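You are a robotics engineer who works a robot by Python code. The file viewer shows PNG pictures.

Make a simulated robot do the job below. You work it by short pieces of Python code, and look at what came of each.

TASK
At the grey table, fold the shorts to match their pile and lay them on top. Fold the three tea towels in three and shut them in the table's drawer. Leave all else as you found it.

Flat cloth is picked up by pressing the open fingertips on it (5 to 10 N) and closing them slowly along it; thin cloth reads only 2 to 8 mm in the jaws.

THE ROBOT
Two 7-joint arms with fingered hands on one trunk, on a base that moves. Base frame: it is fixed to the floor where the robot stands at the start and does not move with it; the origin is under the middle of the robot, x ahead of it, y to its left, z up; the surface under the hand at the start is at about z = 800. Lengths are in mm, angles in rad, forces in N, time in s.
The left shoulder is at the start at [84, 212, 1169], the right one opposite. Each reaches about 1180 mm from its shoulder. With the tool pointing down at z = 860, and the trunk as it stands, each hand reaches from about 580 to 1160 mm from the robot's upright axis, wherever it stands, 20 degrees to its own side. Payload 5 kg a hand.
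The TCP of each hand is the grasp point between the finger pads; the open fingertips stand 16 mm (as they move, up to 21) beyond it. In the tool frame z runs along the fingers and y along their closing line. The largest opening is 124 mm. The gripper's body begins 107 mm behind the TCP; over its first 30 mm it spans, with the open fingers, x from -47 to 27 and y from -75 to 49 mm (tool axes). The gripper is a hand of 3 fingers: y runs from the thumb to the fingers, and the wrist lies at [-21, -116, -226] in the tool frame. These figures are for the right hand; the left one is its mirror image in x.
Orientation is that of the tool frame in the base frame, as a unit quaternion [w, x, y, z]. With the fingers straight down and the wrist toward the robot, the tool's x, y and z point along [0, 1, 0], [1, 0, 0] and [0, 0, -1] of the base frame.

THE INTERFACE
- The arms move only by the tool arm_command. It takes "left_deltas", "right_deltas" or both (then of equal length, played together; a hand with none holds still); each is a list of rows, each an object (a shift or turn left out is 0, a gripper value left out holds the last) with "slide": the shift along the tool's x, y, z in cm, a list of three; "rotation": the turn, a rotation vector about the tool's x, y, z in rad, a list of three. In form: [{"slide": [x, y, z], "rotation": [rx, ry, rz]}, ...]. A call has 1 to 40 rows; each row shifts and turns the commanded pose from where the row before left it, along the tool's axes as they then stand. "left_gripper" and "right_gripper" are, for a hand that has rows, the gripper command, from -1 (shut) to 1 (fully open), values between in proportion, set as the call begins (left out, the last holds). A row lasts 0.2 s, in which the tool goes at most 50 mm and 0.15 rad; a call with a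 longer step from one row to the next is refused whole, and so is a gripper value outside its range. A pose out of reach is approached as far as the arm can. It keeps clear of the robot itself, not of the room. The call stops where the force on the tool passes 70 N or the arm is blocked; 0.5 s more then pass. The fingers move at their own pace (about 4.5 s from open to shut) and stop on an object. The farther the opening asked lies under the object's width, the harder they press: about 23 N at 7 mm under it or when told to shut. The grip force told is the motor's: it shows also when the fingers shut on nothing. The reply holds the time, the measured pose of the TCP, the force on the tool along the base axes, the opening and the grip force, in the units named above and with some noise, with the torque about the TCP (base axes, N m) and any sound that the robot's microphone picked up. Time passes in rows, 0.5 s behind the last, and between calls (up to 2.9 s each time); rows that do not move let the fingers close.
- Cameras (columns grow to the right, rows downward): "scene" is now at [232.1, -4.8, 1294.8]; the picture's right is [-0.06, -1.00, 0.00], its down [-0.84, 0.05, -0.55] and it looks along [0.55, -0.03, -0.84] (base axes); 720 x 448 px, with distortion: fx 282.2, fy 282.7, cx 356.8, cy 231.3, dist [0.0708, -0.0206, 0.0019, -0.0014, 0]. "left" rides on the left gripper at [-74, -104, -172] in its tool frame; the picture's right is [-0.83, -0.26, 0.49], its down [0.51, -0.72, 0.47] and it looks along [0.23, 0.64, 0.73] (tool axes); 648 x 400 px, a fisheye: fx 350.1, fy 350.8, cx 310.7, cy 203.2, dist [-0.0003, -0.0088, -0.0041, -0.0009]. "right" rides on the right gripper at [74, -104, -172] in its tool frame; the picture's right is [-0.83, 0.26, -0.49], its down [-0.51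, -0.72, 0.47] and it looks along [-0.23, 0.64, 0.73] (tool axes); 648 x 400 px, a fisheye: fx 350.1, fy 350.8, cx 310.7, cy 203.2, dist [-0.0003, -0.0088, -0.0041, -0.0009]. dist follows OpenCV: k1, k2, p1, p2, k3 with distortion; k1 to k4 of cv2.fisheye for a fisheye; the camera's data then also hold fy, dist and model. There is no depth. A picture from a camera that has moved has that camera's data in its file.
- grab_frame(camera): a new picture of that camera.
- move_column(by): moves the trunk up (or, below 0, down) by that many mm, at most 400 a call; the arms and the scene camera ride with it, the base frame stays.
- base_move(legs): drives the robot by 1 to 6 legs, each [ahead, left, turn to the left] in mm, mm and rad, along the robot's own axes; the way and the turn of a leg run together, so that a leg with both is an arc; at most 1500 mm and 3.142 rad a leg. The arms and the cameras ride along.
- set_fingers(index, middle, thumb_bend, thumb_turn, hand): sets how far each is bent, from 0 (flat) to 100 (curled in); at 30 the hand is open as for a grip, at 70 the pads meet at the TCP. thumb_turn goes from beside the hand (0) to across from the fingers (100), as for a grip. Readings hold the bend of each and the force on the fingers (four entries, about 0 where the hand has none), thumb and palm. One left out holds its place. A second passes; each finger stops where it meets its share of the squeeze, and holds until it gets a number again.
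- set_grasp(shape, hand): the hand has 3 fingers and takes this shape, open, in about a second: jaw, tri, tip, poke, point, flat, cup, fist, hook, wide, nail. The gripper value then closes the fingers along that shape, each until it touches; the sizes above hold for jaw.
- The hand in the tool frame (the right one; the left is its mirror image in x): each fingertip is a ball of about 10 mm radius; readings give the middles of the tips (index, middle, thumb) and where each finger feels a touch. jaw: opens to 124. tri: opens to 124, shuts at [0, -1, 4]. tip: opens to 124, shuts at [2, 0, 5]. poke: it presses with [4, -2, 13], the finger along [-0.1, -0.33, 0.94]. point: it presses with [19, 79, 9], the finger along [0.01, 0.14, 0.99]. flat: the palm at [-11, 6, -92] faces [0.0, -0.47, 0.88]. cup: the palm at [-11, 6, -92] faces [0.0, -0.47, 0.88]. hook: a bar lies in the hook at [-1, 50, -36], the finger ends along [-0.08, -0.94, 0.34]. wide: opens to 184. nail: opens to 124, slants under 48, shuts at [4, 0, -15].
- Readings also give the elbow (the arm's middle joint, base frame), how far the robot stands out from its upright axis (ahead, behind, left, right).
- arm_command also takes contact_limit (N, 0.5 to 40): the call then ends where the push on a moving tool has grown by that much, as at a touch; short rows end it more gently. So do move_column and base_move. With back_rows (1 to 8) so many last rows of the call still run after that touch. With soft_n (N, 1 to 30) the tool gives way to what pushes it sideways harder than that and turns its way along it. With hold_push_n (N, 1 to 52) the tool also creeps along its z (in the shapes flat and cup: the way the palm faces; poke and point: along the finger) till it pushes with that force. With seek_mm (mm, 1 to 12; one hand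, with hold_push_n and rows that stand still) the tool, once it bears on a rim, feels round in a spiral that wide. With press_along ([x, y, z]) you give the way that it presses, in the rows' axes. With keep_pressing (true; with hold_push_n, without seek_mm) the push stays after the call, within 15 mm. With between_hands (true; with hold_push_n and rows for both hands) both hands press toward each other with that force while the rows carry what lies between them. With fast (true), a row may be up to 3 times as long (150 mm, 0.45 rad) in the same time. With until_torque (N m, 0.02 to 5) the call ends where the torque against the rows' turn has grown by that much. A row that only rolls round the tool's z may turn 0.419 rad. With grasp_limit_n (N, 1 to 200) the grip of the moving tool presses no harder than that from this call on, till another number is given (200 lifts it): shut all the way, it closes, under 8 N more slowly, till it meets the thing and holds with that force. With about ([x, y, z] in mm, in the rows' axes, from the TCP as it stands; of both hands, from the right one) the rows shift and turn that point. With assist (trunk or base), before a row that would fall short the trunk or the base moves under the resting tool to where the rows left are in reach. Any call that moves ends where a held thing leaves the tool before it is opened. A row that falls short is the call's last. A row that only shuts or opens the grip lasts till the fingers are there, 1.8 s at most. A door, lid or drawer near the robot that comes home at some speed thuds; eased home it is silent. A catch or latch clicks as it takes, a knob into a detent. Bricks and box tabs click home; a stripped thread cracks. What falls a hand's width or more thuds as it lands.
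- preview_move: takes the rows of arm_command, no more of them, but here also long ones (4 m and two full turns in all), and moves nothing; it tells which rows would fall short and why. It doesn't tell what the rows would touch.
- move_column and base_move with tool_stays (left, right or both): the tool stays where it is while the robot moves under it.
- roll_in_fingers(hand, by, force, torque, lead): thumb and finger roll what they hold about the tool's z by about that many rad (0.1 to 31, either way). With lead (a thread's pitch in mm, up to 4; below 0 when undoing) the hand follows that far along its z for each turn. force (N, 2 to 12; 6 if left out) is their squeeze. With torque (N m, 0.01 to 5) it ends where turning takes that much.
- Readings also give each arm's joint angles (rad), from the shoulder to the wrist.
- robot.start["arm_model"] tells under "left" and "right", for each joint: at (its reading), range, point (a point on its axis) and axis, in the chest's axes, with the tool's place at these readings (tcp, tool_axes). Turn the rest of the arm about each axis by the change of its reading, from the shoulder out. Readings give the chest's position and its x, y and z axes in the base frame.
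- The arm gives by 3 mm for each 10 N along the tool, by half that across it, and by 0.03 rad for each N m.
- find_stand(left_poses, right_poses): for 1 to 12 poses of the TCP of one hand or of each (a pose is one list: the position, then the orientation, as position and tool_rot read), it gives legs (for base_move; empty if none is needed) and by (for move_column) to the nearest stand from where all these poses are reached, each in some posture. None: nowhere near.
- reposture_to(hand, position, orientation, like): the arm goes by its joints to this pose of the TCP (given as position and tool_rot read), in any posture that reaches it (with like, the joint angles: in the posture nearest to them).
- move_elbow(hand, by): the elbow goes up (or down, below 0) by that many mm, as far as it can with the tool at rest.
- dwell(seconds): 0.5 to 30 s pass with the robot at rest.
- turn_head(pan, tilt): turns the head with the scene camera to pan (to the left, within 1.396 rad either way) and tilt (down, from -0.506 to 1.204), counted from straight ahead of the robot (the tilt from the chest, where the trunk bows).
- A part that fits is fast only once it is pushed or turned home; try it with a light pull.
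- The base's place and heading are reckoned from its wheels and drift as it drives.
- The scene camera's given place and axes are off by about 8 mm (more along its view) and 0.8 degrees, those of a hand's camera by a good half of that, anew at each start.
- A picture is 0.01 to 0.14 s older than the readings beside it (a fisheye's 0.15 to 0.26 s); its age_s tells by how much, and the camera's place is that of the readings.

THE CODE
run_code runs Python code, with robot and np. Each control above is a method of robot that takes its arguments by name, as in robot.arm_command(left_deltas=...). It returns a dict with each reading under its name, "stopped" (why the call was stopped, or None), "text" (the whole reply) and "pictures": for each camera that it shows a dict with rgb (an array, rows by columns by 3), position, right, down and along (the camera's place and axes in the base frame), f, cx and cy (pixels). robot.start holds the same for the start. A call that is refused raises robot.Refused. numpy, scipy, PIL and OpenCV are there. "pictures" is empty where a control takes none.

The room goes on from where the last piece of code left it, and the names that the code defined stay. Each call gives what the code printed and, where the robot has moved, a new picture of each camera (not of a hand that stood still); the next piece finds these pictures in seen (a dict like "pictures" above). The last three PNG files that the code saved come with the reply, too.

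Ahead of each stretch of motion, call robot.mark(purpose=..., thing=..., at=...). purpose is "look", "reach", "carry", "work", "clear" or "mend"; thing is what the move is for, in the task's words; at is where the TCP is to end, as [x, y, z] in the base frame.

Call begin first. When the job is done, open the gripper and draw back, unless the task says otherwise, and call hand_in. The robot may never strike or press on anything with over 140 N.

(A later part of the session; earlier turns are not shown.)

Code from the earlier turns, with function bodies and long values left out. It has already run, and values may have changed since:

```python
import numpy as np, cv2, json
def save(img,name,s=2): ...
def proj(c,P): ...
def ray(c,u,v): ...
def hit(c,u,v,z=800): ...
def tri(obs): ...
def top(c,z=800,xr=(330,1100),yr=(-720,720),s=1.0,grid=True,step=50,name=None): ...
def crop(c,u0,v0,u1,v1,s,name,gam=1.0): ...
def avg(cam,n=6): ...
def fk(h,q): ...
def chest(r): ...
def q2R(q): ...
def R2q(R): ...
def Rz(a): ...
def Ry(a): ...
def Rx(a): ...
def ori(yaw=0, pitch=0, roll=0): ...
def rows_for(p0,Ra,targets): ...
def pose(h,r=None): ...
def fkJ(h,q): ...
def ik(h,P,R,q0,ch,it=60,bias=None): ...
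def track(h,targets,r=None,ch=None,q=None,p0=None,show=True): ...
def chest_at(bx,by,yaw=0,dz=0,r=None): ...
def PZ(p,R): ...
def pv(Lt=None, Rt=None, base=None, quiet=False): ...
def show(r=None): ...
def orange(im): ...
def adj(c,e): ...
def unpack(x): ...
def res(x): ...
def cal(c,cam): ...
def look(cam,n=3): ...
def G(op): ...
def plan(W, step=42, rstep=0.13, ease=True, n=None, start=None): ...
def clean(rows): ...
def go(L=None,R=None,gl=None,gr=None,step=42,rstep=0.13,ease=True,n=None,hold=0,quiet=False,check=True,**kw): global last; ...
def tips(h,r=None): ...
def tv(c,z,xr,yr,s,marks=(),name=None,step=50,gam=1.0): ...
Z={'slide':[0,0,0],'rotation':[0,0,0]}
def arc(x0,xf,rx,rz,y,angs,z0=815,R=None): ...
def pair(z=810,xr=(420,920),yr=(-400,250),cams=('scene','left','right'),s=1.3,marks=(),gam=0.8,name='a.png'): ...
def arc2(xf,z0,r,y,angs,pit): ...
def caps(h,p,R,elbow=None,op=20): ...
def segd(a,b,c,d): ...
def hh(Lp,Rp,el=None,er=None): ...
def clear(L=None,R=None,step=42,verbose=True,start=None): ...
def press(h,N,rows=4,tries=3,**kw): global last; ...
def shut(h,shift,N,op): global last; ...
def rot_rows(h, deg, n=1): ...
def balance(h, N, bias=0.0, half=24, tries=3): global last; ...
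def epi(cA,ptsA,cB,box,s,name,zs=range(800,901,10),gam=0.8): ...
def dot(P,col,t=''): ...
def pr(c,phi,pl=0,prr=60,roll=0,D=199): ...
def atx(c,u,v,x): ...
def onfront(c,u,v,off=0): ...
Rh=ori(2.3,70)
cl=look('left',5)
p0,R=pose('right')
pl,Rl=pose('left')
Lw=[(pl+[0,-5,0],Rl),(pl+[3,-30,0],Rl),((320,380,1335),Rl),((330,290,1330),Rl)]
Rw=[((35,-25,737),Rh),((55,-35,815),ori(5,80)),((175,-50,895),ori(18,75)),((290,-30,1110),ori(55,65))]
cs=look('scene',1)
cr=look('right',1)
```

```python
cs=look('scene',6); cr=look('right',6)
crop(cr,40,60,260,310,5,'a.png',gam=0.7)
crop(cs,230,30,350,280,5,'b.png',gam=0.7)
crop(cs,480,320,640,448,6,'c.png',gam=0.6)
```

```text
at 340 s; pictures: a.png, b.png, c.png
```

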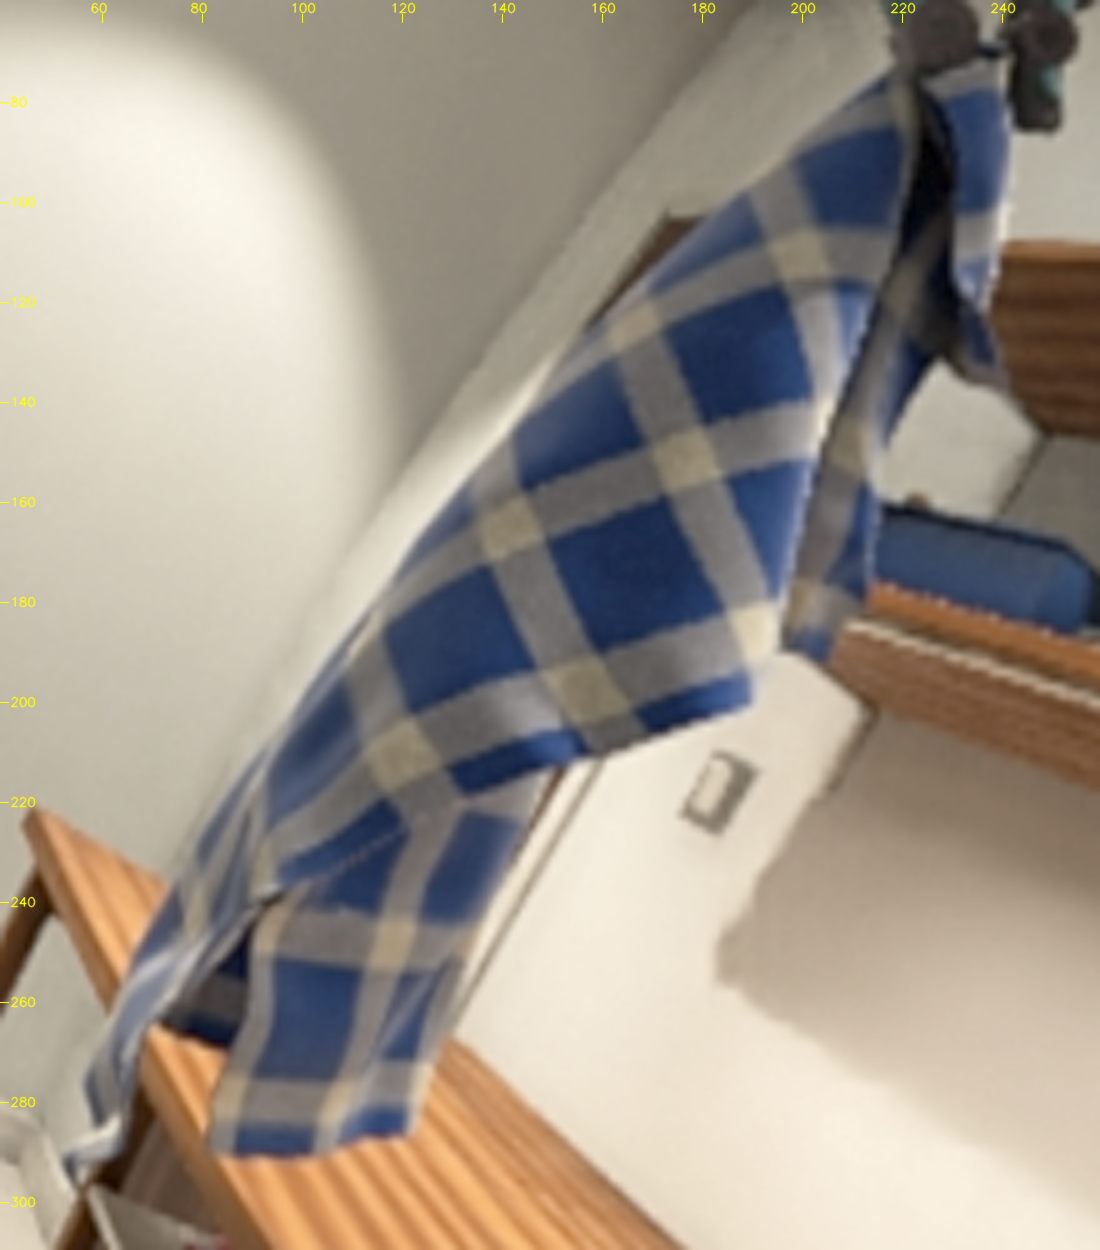

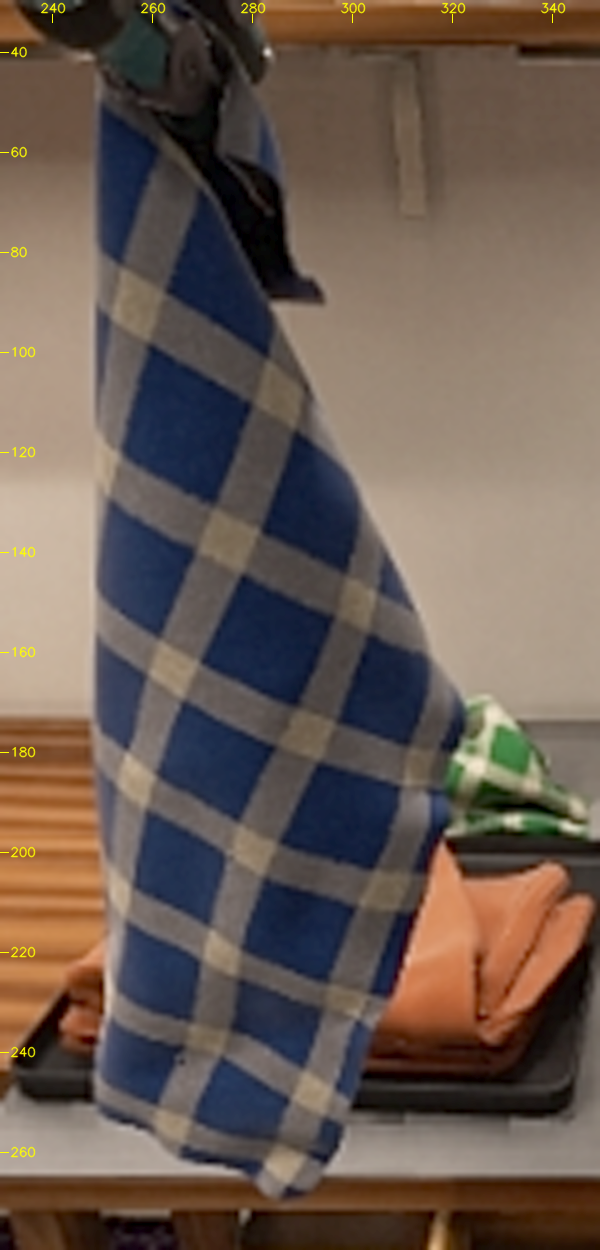

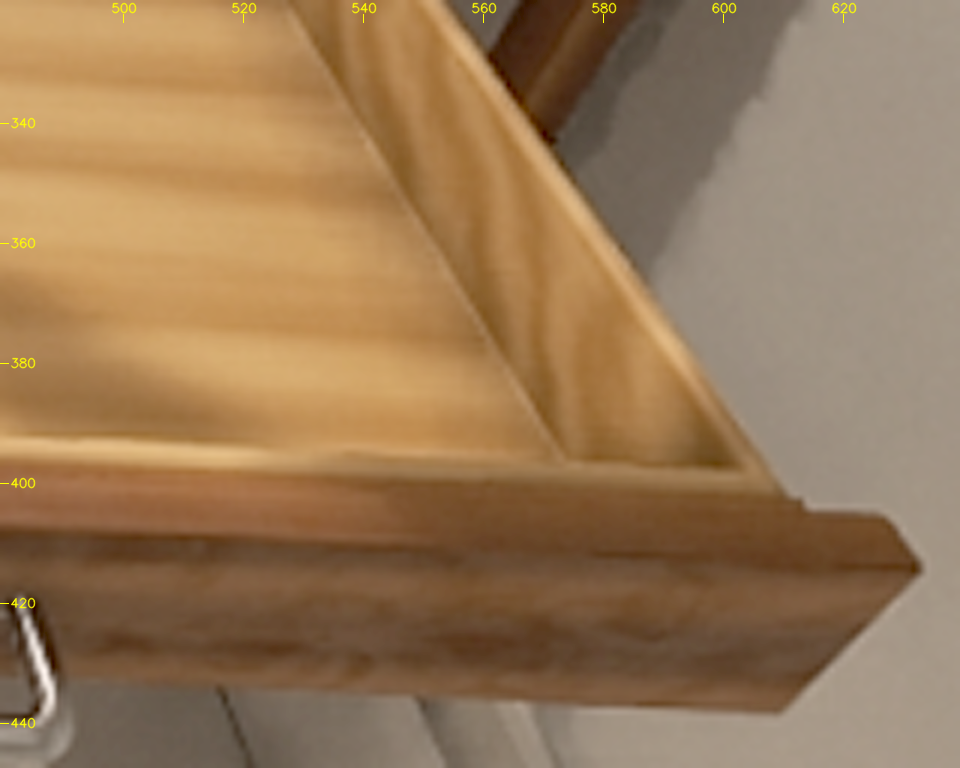

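```python
prs={'x1':((257,90),(165,124)),'x2':((286,108),(200,112)),'x3':((275,137),(142,165)),'x4':((301,150),(177,150)),'x5':((291,176),(120,212)),'x6':((313,183),(158,198)),'x7':((306,208),(120,212)),'x5b':((291,176),(142,165)),'x3b':((275,137),(165,124)),'x8':((298,230),(92,233)),'fold':((322,172),(189,200)),'B':((285,268),(55,295)),'E':((294,89),(240,137))}
Q={}
for k,(a,b) in prs.items():
    Q[k],e=tri([(cs,*a),(cr,*b)]); print(k,Q[k],e)
print('skirting',hit(cs,549,437,0),hit(cs,554,447,0))
```

```text
x1 [ 303.1  325.  1247.3] [27.7, 27.7]
x2 [ 304.6  271.5 1249. ] [1.1, 1.1]
x3 [ 303.5  307.7 1175.2] [27.4, 27.4]
x4 [ 300.2  254.5 1183.4] [1.2, 1.2]
x5 [ 305.   288.3 1103.6] [27.0, 27.0]
x6 [ 307.4  241.4 1118.9] [0.6, 0.6]
x7 [ 278.1  253.2 1080.3] [0.2, 0.2]
x5b [ 277.8  272.2 1144.1] [0.6, 0.6]
x3b [ 279.4  289.4 1209.4] [0.4, 0.4]
x8 [ 265.4  270.4 1039.1] [0.1, 0.1]
fold [ 336.2  226.3 1133.7] [4.7, 4.7]
B [272.9 312.9 933.7] [2.3, 2.3]
E [ 385.8  275.5 1266.4] [0.8, 0.8]
skirting [ 399.  -594.4    0. ] [ 366.3 -596.2    0. ]
at 340 s; pictures: none, as the robot has not moved
```

```python
Lw=[((330,275,1335),ori(-72,48))]
Rw=[((300,85,1150),ori(0,0,70))]
pv(Lw,Rw); clear(Lw,Rw)
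robot.mark(purpose='reach',thing='blue tea towel',at=[300,85,1150])
go(L=Lw,R=Rw,step=30,rstep=0.12,gr=G(40))
cs=look('scene',1); cr=look('right',1)
crop(cs,200,0,520,320,3,'a.png',gam=0.7)
crop(cr,0,0,648,400,2,'b.png',gam=0.7)
```

```text
None every row is in reach
hand-hand min (220, 'fingers/fingers') at row 13 of 13 end (220, 'fingers/fingers')
rows 14
t 342.8 stopped None base [-430.8, 128.5, -0.003] chest [-364.1, 130.9, 1180.5] out [810.0, 280.0, 680.0, 700.0]
  left [329.9, 274.9, 1334.4] F [0.1, 0.6, -0.3] open 0.0 gf 22.5 ff [0.0, 0.1, 0.1, 0.1, 0.0, 0.1] elbow [-59.0, 725.0, 1196.0] q [2.162, 0.99, -1.126, 1.628, 2.522, -0.805, -0.777]
  right [300.4, 85.9, 1150.7] F [-0.7, 0.1, 0.0] open 39.0 gf 0.0 ff [0.1, 0.0, 0.1, 0.0, 0.1, 0.1] elbow [-85.2, -482.9, 1167.8] q [2.103, 1.07, -1.457, 2.065, 1.323, -0.375, 1.649]
  >> ["left joints allow a turn about the tool's z of: [2.443, -3.84]", "right joints allow a turn about the tool's z of: [2.618, -0.175]"]
at 343 s; pictures: scene, right, left, a.png, b.png
```

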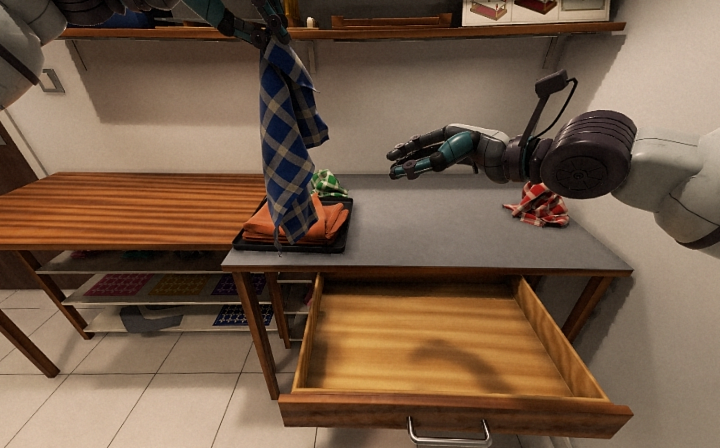

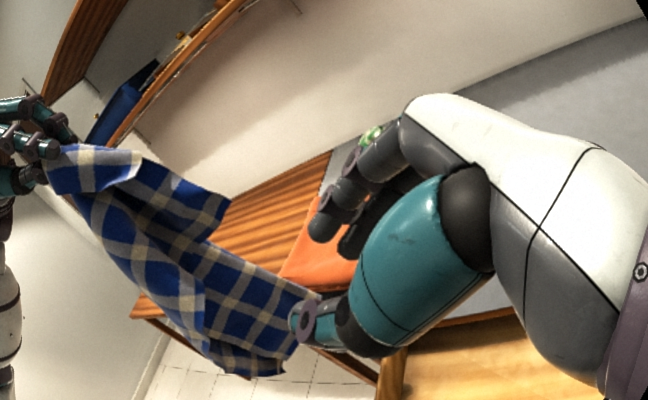

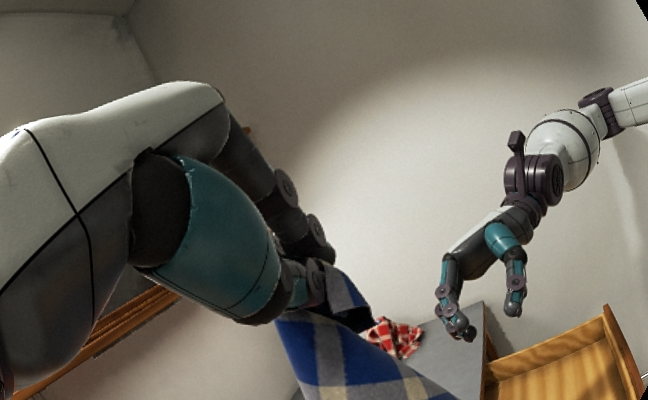

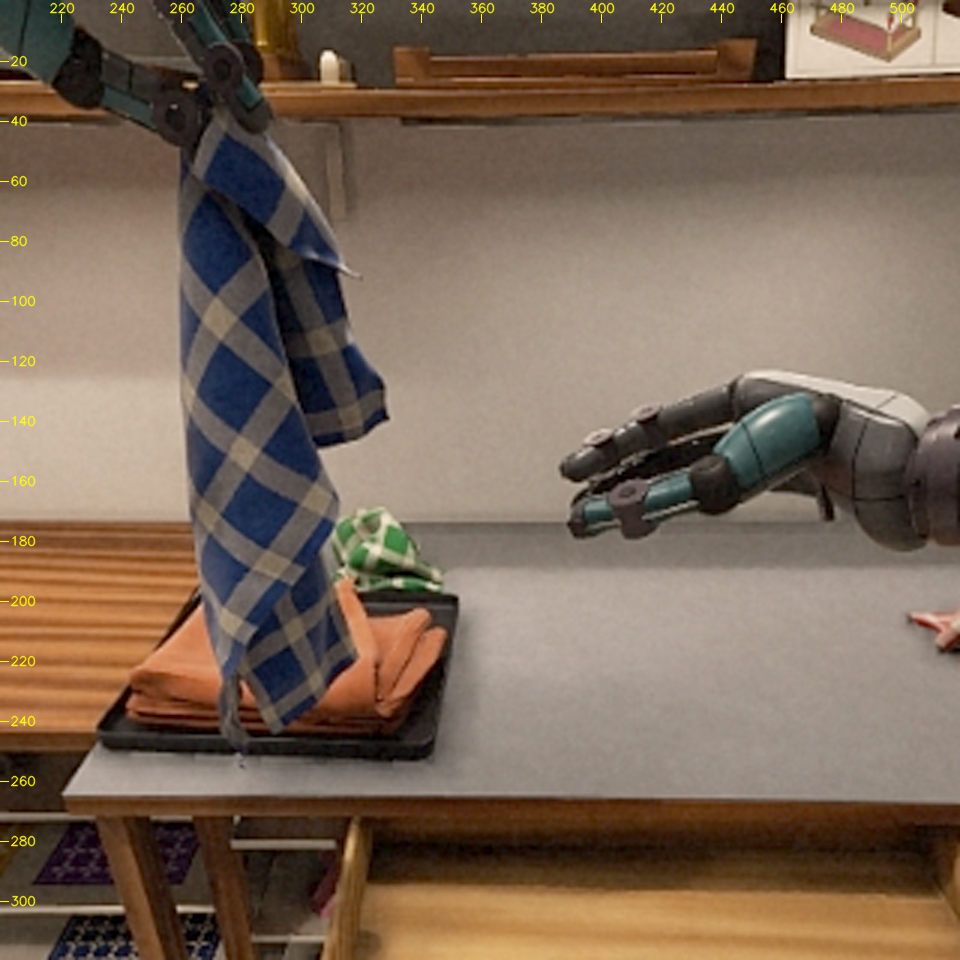

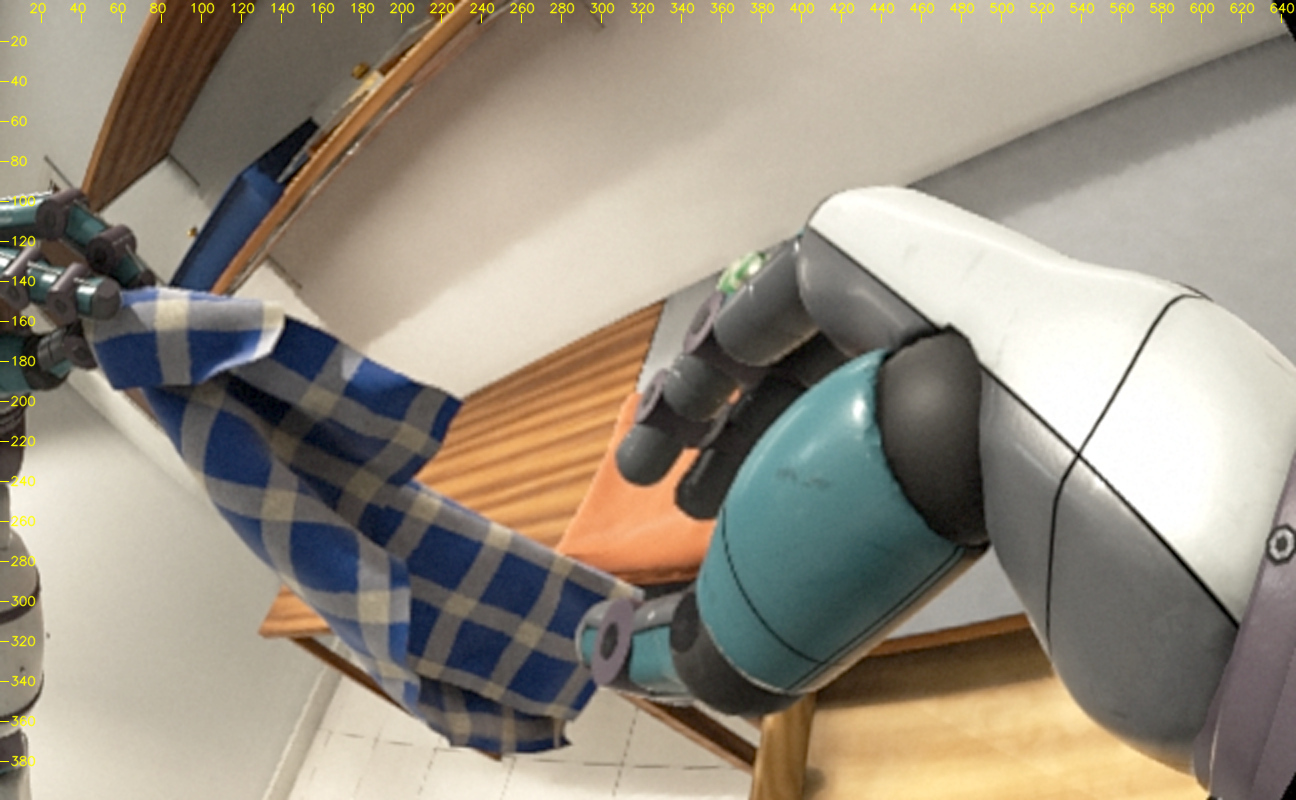

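```python
cs=look('scene',4); cr=look('right',4)
crop(cs,260,60,360,180,8,'a.png',gam=0.6)
crop(cr,110,130,270,280,6,'b.png',gam=0.6)
```

```text
at 343 s; pictures: a.png, b.png
```

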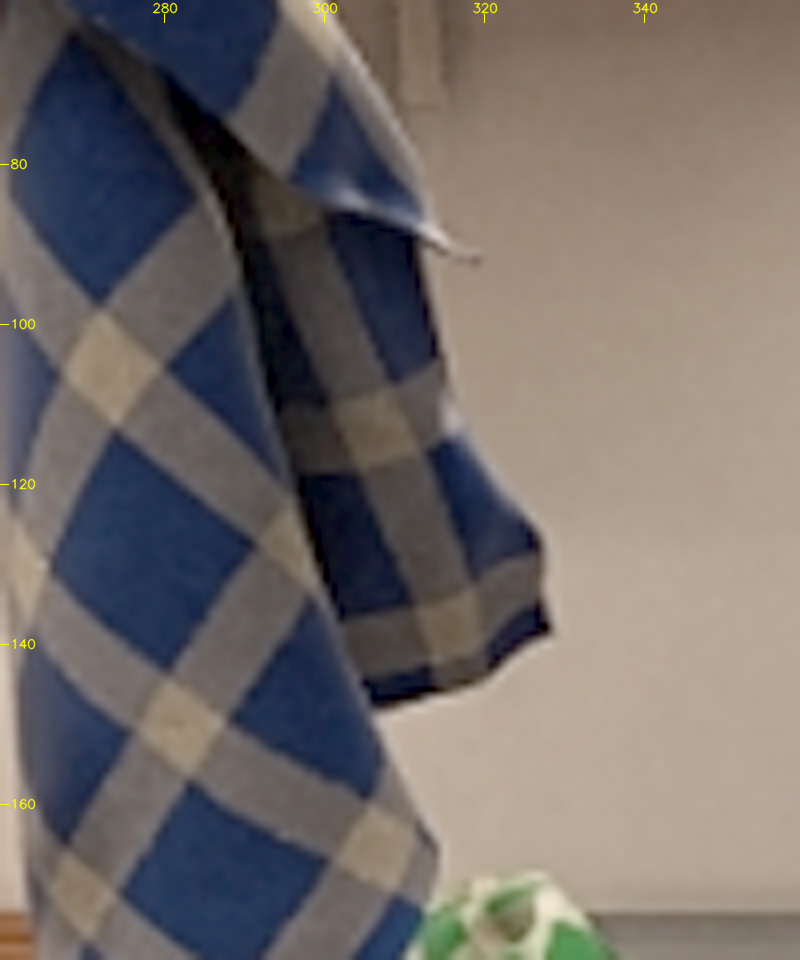

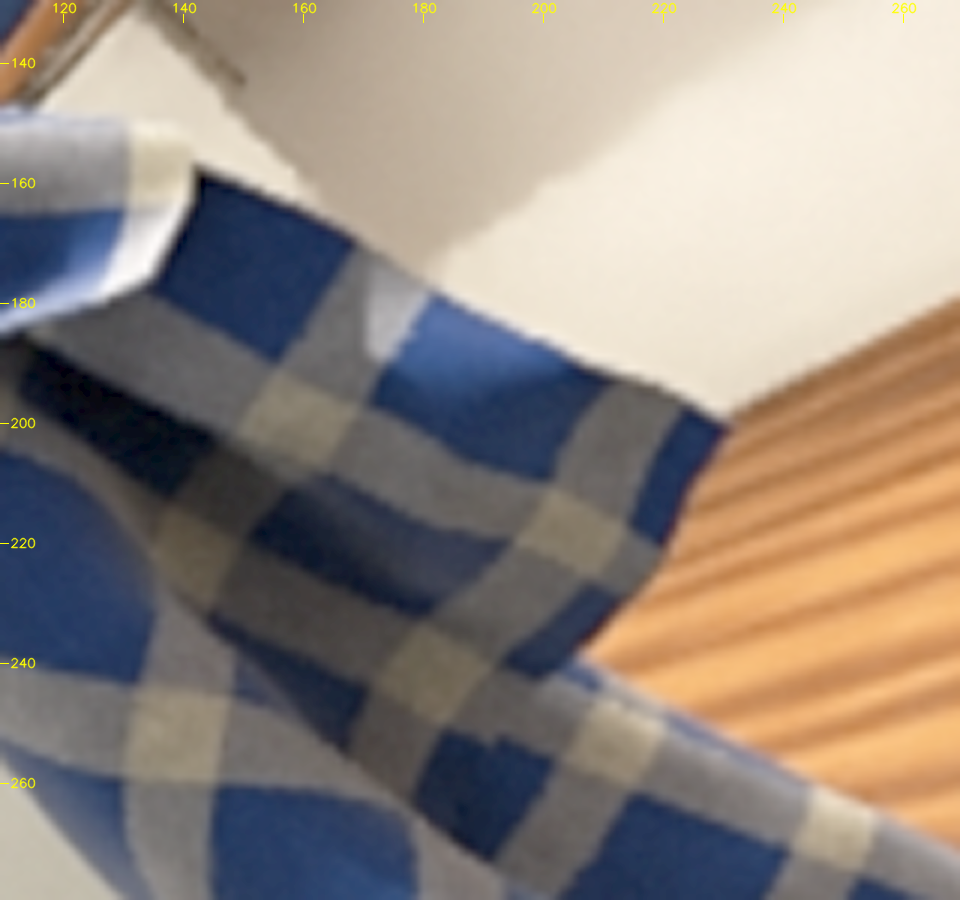

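```python
prs={'corner':((328.3,138.3),(231,201)),'cross1':((315.7,138.5),(204,218)),'cross2':((306,113),(159.5,199)),'edge1':((327,127.5),(212,192)),'edge2':((315.5,110),(175,174)),'low':((319,144.5),(219,224)),'Etip':((319.5,92),(141,157))}
Q={}
for k,(a,b) in prs.items():
    Q[k],e=tri([(cs,*a),(cr,*b)]); print(k,Q[k],e)
n=np.cross(Q['cross2']-Q['cross1'],Q['corner']-Q['cross1']); print(n/np.linalg.norm(n)*100)
```

```text
corner [ 400.8  221.  1172.2] [3.7, 3.7]
cross1 [ 377.6  242.7 1179.2] [2.2, 2.2]
cross2 [ 367.1  254.4 1226.8] [2.7, 2.7]
edge1 [ 393.3  221.2 1194.7] [3.8, 3.8]
edge2 [ 393.   241.4 1229.1] [1.0, 1.0]
low [ 380.7  237.4 1165.2] [3.8, 3.8]
Etip [ 371.   227.2 1264.9] [1.6, 1.6]
[67.6 73.6 -3.2]
at 343 s; pictures: none, as the robot has not moved
```

```python
Rg=ori(30,0,80); P=np.array([385,232.5,1188.]); zt=Rg[:,2]
Rw=[(P-zt*95+[-10,0,-5],ori(22,0,78)),(P-zt*45,Rg),(P,Rg)]
pv(None,Rw); clear(None,Rw)
robot.mark(purpose='reach',thing='blue tea towel',at=list(P))
go(R=Rw,step=25)
cs=look('scene',2); cr=look('right',2)
crop(cs,260,40,420,200,6,'a.png',gam=0.6)
crop(cr,180,160,400,380,4,'b.png',gam=0.6)
```

```text
None every row is in reach
hand-hand min (120, 'thumbtip/thumbtip') at row 8 of 8 end (120, 'thumbtip/thumbtip')
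rows 12
t 346.2 stopped None base [-430.8, 128.5, -0.003] chest [-363.9, 130.9, 1180.0] out [920.0, 280.0, 680.0, 520.0]
  left [330.0, 275.0, 1334.4] F [0.2, 0.4, -0.5] open 0.0 gf 23.1 ff [0.0, 0.0, 0.1, 0.0, 0.0, 0.0] elbow [-59.0, 725.0, 1196.0] q [2.166, 0.991, -1.127, 1.628, 2.52, -0.805, -0.775]
  right [383.8, 233.0, 1187.0] F [-0.4, -0.2, -0.1] open 39.0 gf 0.0 ff [0.0, 0.0, 0.1, 0.0, 0.0, 0.1] elbow [72.9, -295.0, 1081.0] q [1.88, 0.531, -1.084, 1.41, 2.311, -0.794, 0.497]
  >> ["right joints allow a turn about the tool's z of: [2.094, -1.92]"]
at 347 s; pictures: scene, right, a.png, b.png
```

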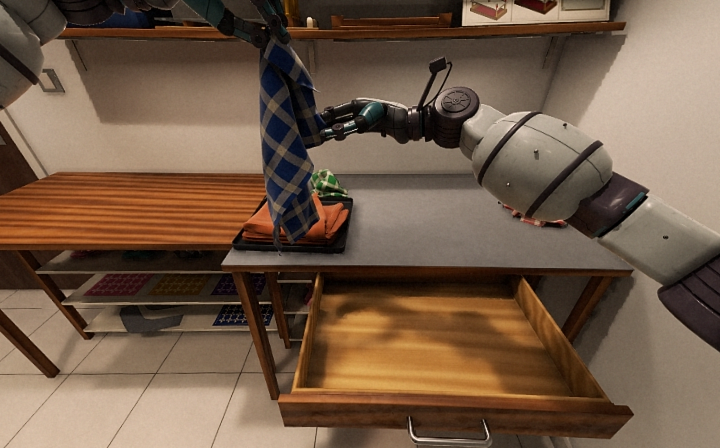

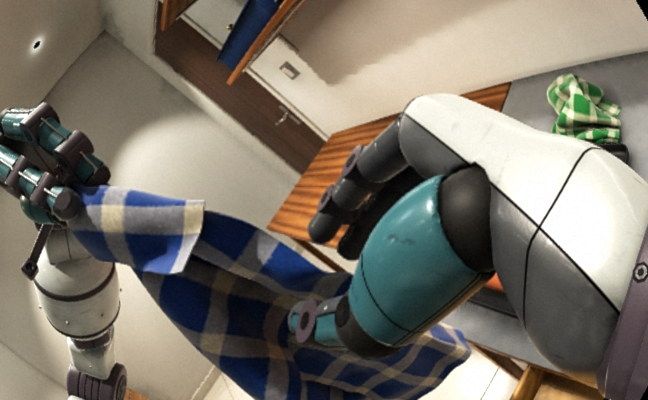

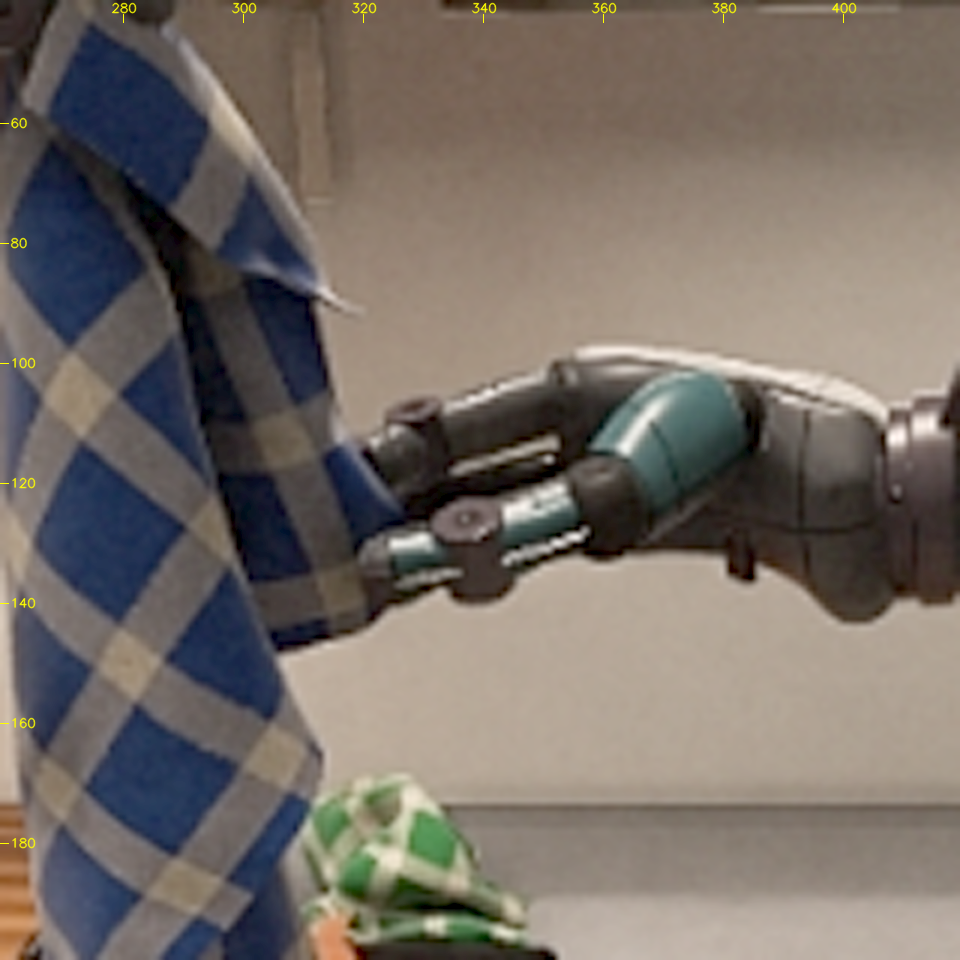

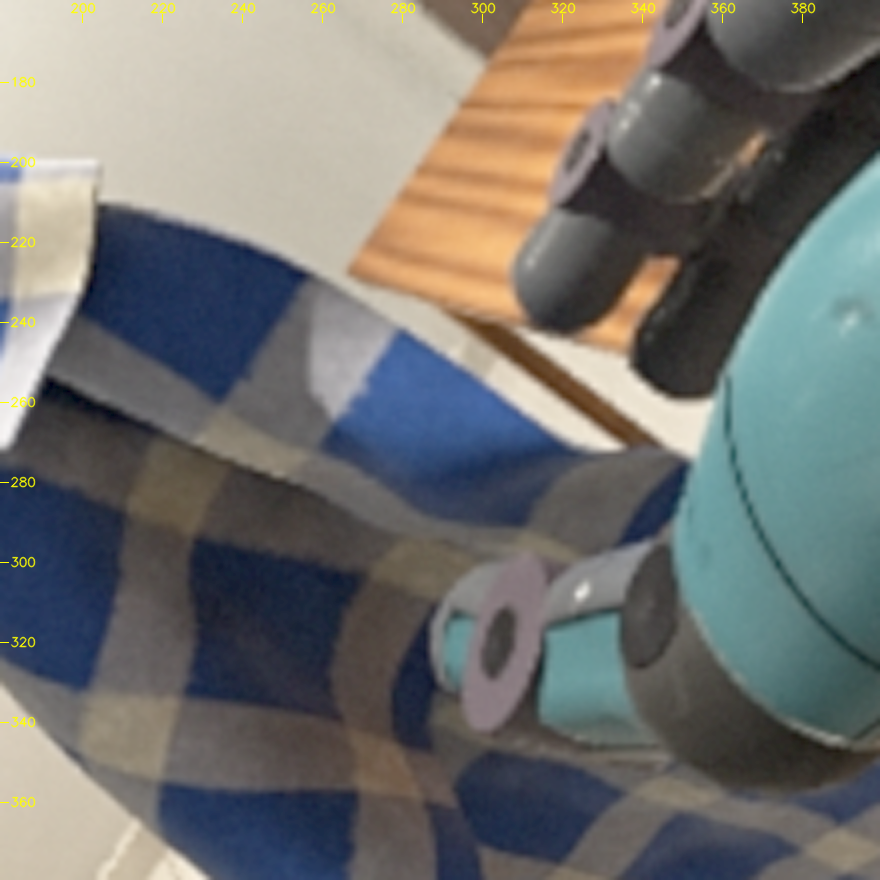

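```python
p0,R=pose('right')
last=robot.arm_command(right_deltas=clean(rows_for(p0,R,[(p0+R[:,2]*2,R),(p0+R[:,2]*4,R)]))+[Z]*6,right_gripper=-1)
show(); print(last['right_fingertips'])
Rw=[((365,170,1225),ori(20,8,55)),((335,40,1295),ori(0,20,0))]
Lw=[((330,275,1305),ori(-62,48)),((330,190,1200),ori(-45,55))]
for a,b in zip(Lw,Rw): print(np.linalg.norm(np.array(a[0])-b[0]))
pv(Lw,Rw); clear(Lw,Rw)
cr=look('right',2); crop(cr,180,160,400,380,4,'b.png',gam=0.6)
```

```text
t 348.6 stopped None base [-430.8, 128.5, -0.003] chest [-364.0, 130.8, 1180.0] out [920.0, 280.0, 680.0, 520.0]
  left [329.9, 274.9, 1334.4] F [0.2, 0.5, -0.6] open 0.0 gf 23.0 ff [0.1, 0.0, 0.0, 0.0, 0.0, 0.1] elbow [-59.0, 725.0, 1196.0] q [2.166, 0.991, -1.127, 1.628, 2.52, -0.805, -0.775]
  right [382.5, 235.9, 1187.4] F [-0.3, -0.1, 0.2] open 0.0 gf 23.1 ff [0.0, 0.0, 0.0, 0.0, 0.1, 0.1] elbow [73.8, -293.9, 1080.9] q [1.88, 0.529, -1.086, 1.414, 2.306, -0.787, 0.503]
  >> ["right joints allow a turn about the tool's z of: [2.094, -1.92]"]
[[9.6, 6.5, 5.7], [-15.4, 5.1, 4.8], [-1.1, -9.9, 5.0]]
136.56500283747664
177.6231966833161
None every row is in reach
hand-hand min (85, 'fingers/fingers') at row 6 of 14 end (119, 'fingers/fingers')
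at 350 s; pictures: scene, right, b.png
```

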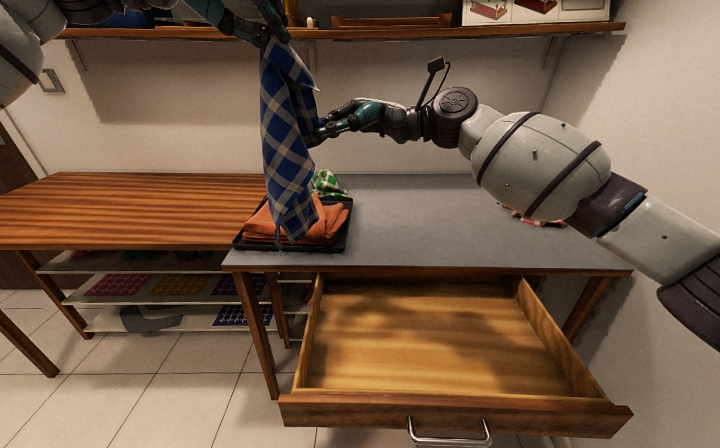

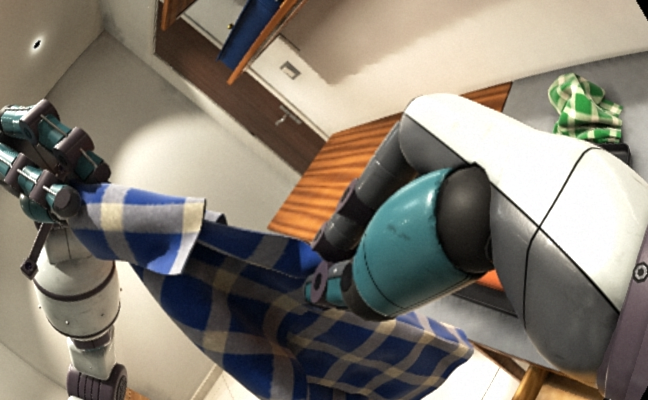

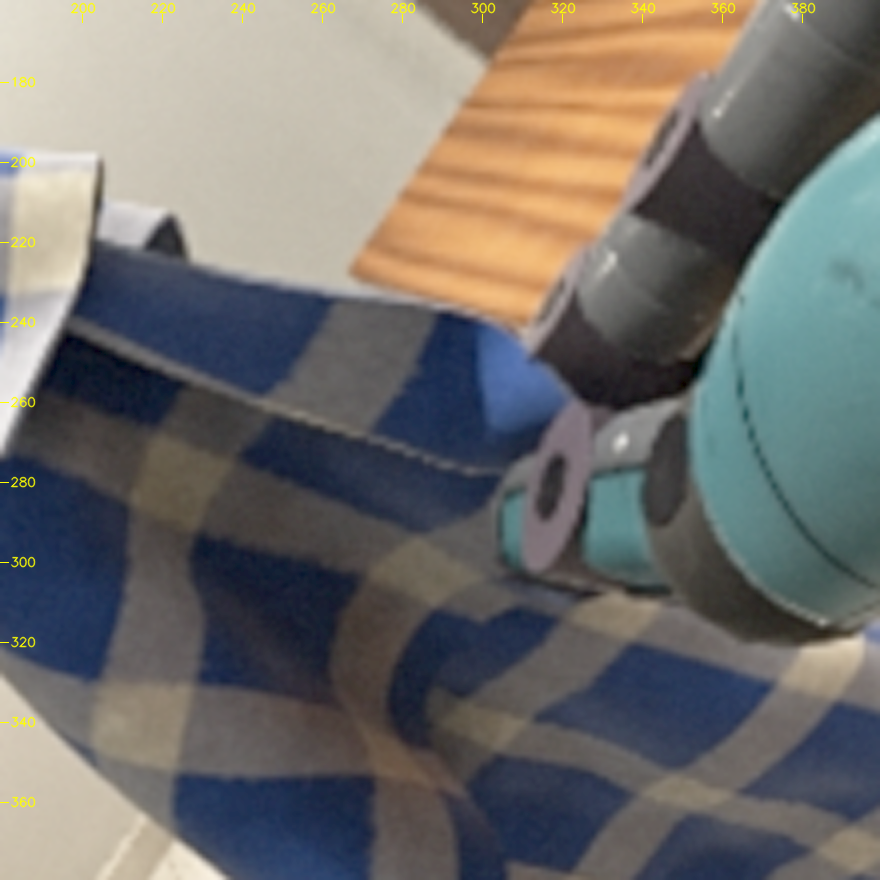

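```python
Rw=[((365,170,1225),ori(20,8,55)),((335,45,1290),ori(0,20,0))]
Lw=[((330,275,1305),ori(-62,48)),((330,185,1215),ori(-45,55))]
robot.mark(purpose='work',thing='blue tea towel',at=[335,45,1290])
go(L=Lw,R=Rw,step=26,rstep=0.11)
cs=look('scene',1); cr=look('right',1); cl=look('left',1)
crop(cs,220,0,540,320,3,'a.png',gam=0.7)
```

```text
rows 17
t 355.5 stopped None base [-430.8, 128.5, -0.003] chest [-363.8, 130.6, 1180.2] out [810.0, 280.0, 690.0, 580.0]
  left [329.1, 183.8, 1216.8] F [0.2, -4.4, 2.3] open 0.0 gf 23.2 ff [0.0, 0.0, 0.1, 0.1, 0.0, 0.0] elbow [-72.0, 734.0, 1143.1] q [1.983, 1.026, -1.21, 2.094, 0.703, -0.335, 0.887]
  right [335.6, 45.5, 1288.5] F [0.0, 5.0, -3.0] open 0.0 gf 23.4 ff [0.1, 0.1, 0.1, 0.0, 0.0, 0.0] elbow [-18.1, -374.1, 1360.0] q [2.651, 0.731, -1.562, 1.927, 1.131, -1.412, 1.236]
  >> ["left joints allow a turn about the tool's z of: [0.175, -2.443]", "right joints allow a turn about the tool's z of: [2.094, -3.84]"]
at 357 s; pictures: scene, right, left, a.png
```

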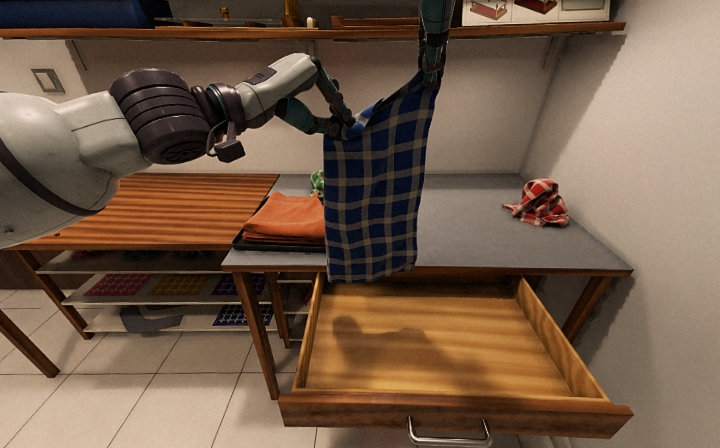

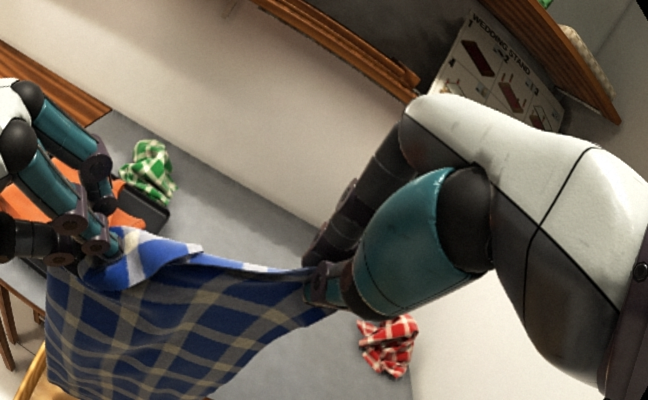

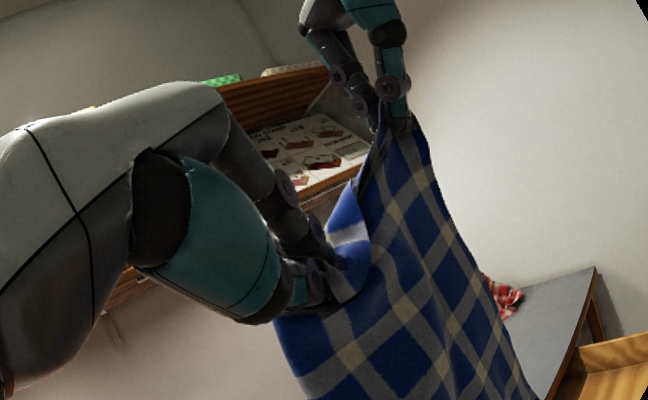

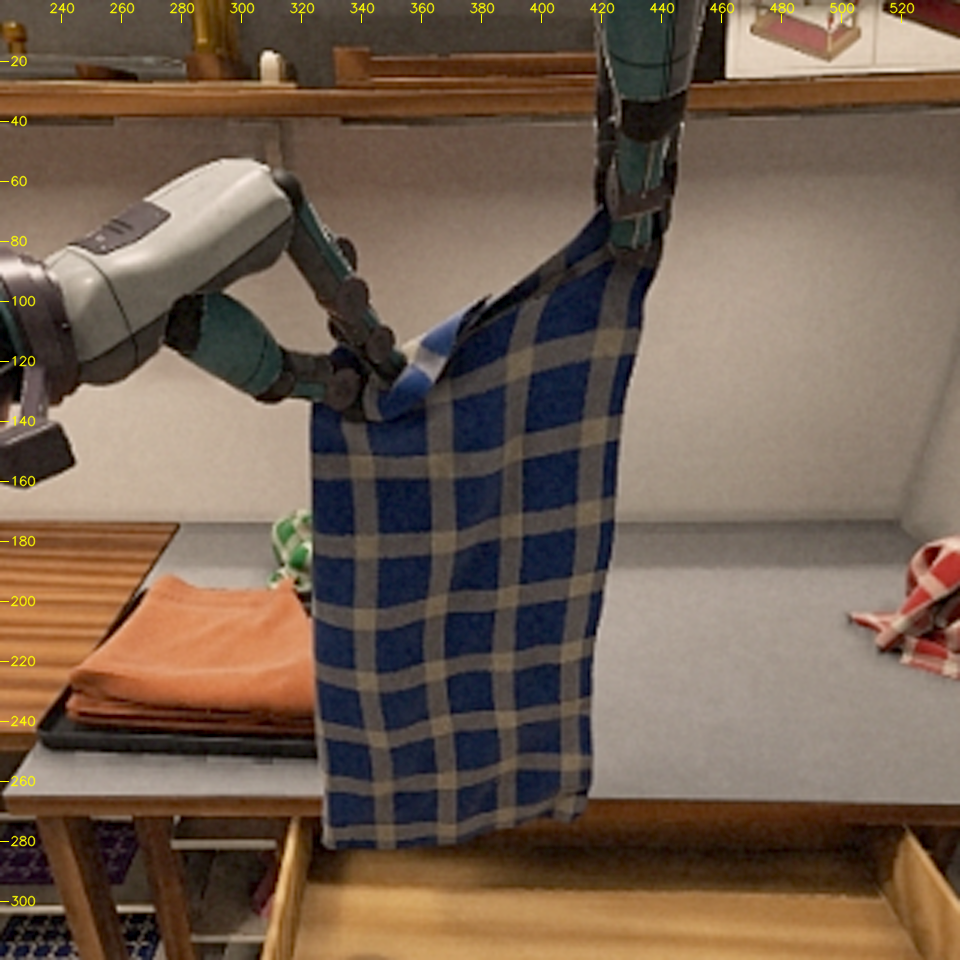

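```python
p0,R=pose('left')
robot.mark(purpose='clear',thing='blue tea towel',at=[300,240,1225])
last=robot.arm_command(left_deltas=clean(rows_for(p0,R,[(p0+[0,-4,1],R)]))+[Z]*4,left_gripper=G(42))
Lw=[(p0-R[:,2]*45+[0,0,-10],R),((300,290,1150),ori(-25,30,-35)),((320,300,1050),ori(0,0,-75))]
pv(Lw,None); clear(Lw,None)
robot.mark(purpose='reach',thing='blue tea towel',at=[320,300,1050])
go(L=Lw,step=36)
cs=look('scene',1); cl=look('left',1)
crop(cs,220,0,540,320,3,'a.png',gam=0.7)
```

```text
None every row is in reach
hand-hand min (106, 'fingers/thumbtip') at row 1 of 15 end (308, 'fingers/thumbtip')
rows 15
t 363.9 stopped None base [-430.8, 128.5, -0.003] chest [-364.3, 131.0, 1181.6] out [830.0, 280.0, 730.0, 580.0]
  left [319.8, 299.7, 1049.9] F [-0.2, 1.0, 0.1] open 41.5 gf 0.1 ff [0.1, 0.1, 0.0, 0.0, 0.0, 0.1] elbow [-156.9, 779.9, 1122.1] q [1.847, 1.22, -1.417, 1.927, 2.407, -0.237, 0.421]
  right [335.2, 44.6, 1289.9] F [-0.2, 0.0, -0.4] open 0.0 gf 22.7 ff [0.0, 0.0, 0.0, 0.0, 0.0, 0.0] elbow [-19.0, -374.1, 1361.1] q [2.649, 0.733, -1.564, 1.927, 1.133, -1.41, 1.232]
  >> ["left joints allow a turn about the tool's z of: [3.491, -2.967]"]
at 365 s; pictures: scene, left, a.png
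```

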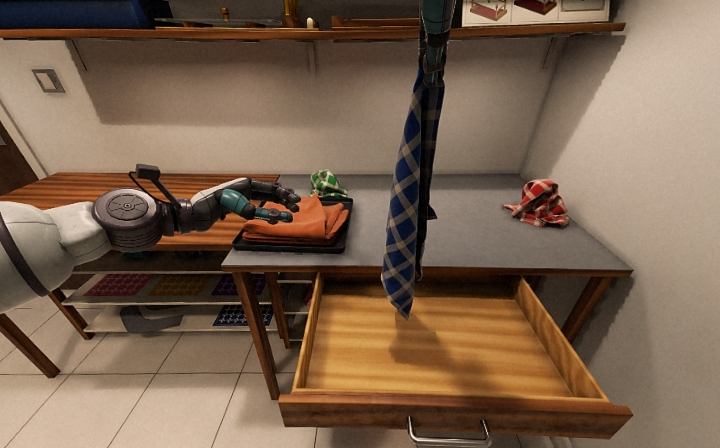

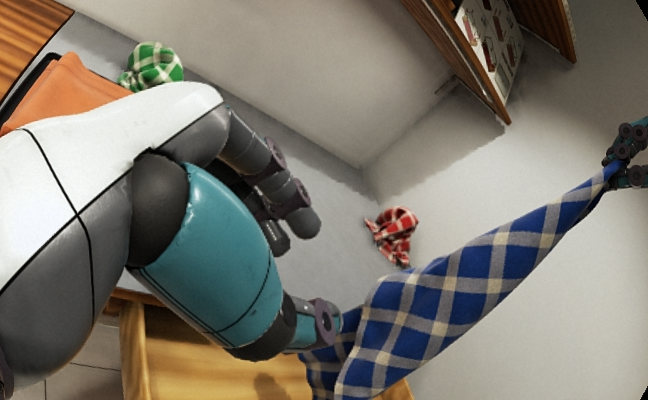

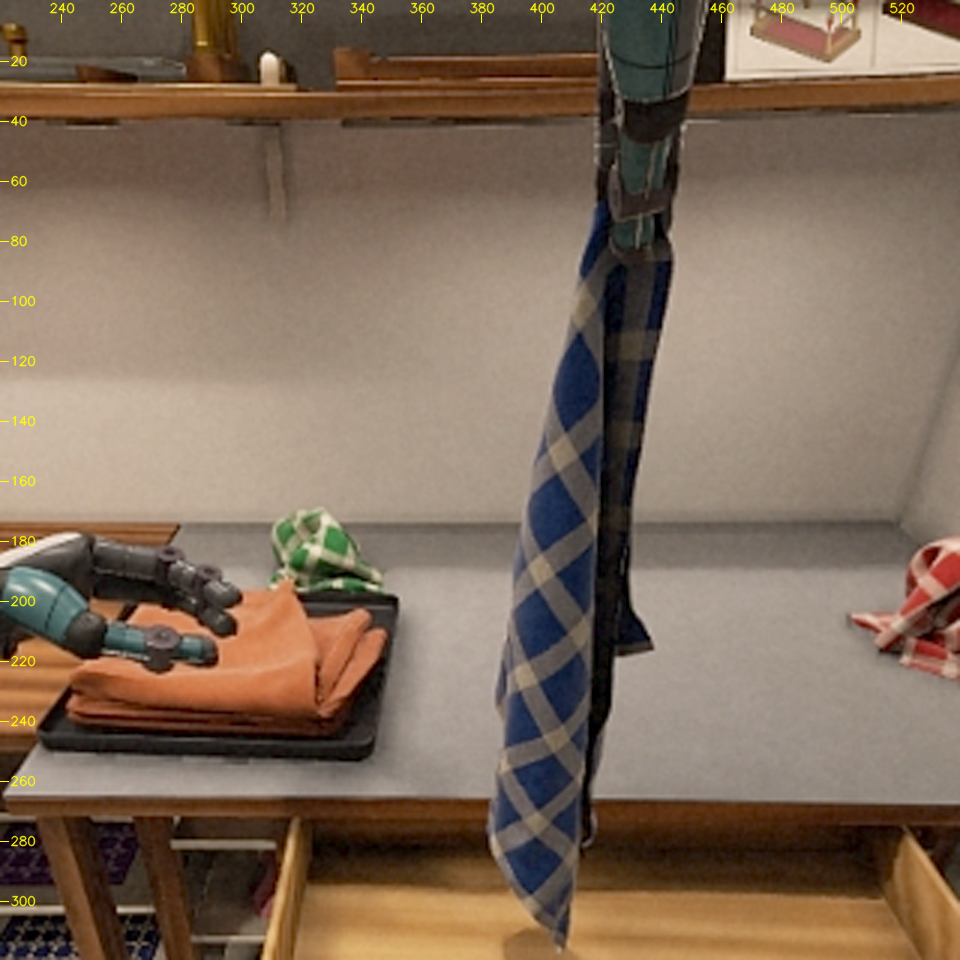

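```python
cs=look('scene',4); cl=look('left',4)
crop(cl,330,200,530,400,5,'a.png',gam=0.6)
crop(cs,375,170,455,330,7,'b.png',gam=0.5)
print(tri([(cs,437,216),(cl,414,268)]))
```

```text
(array([439.3, -33. , 985.2]), [6.0, 6.0])
at 368 s; pictures: a.png, b.png
```

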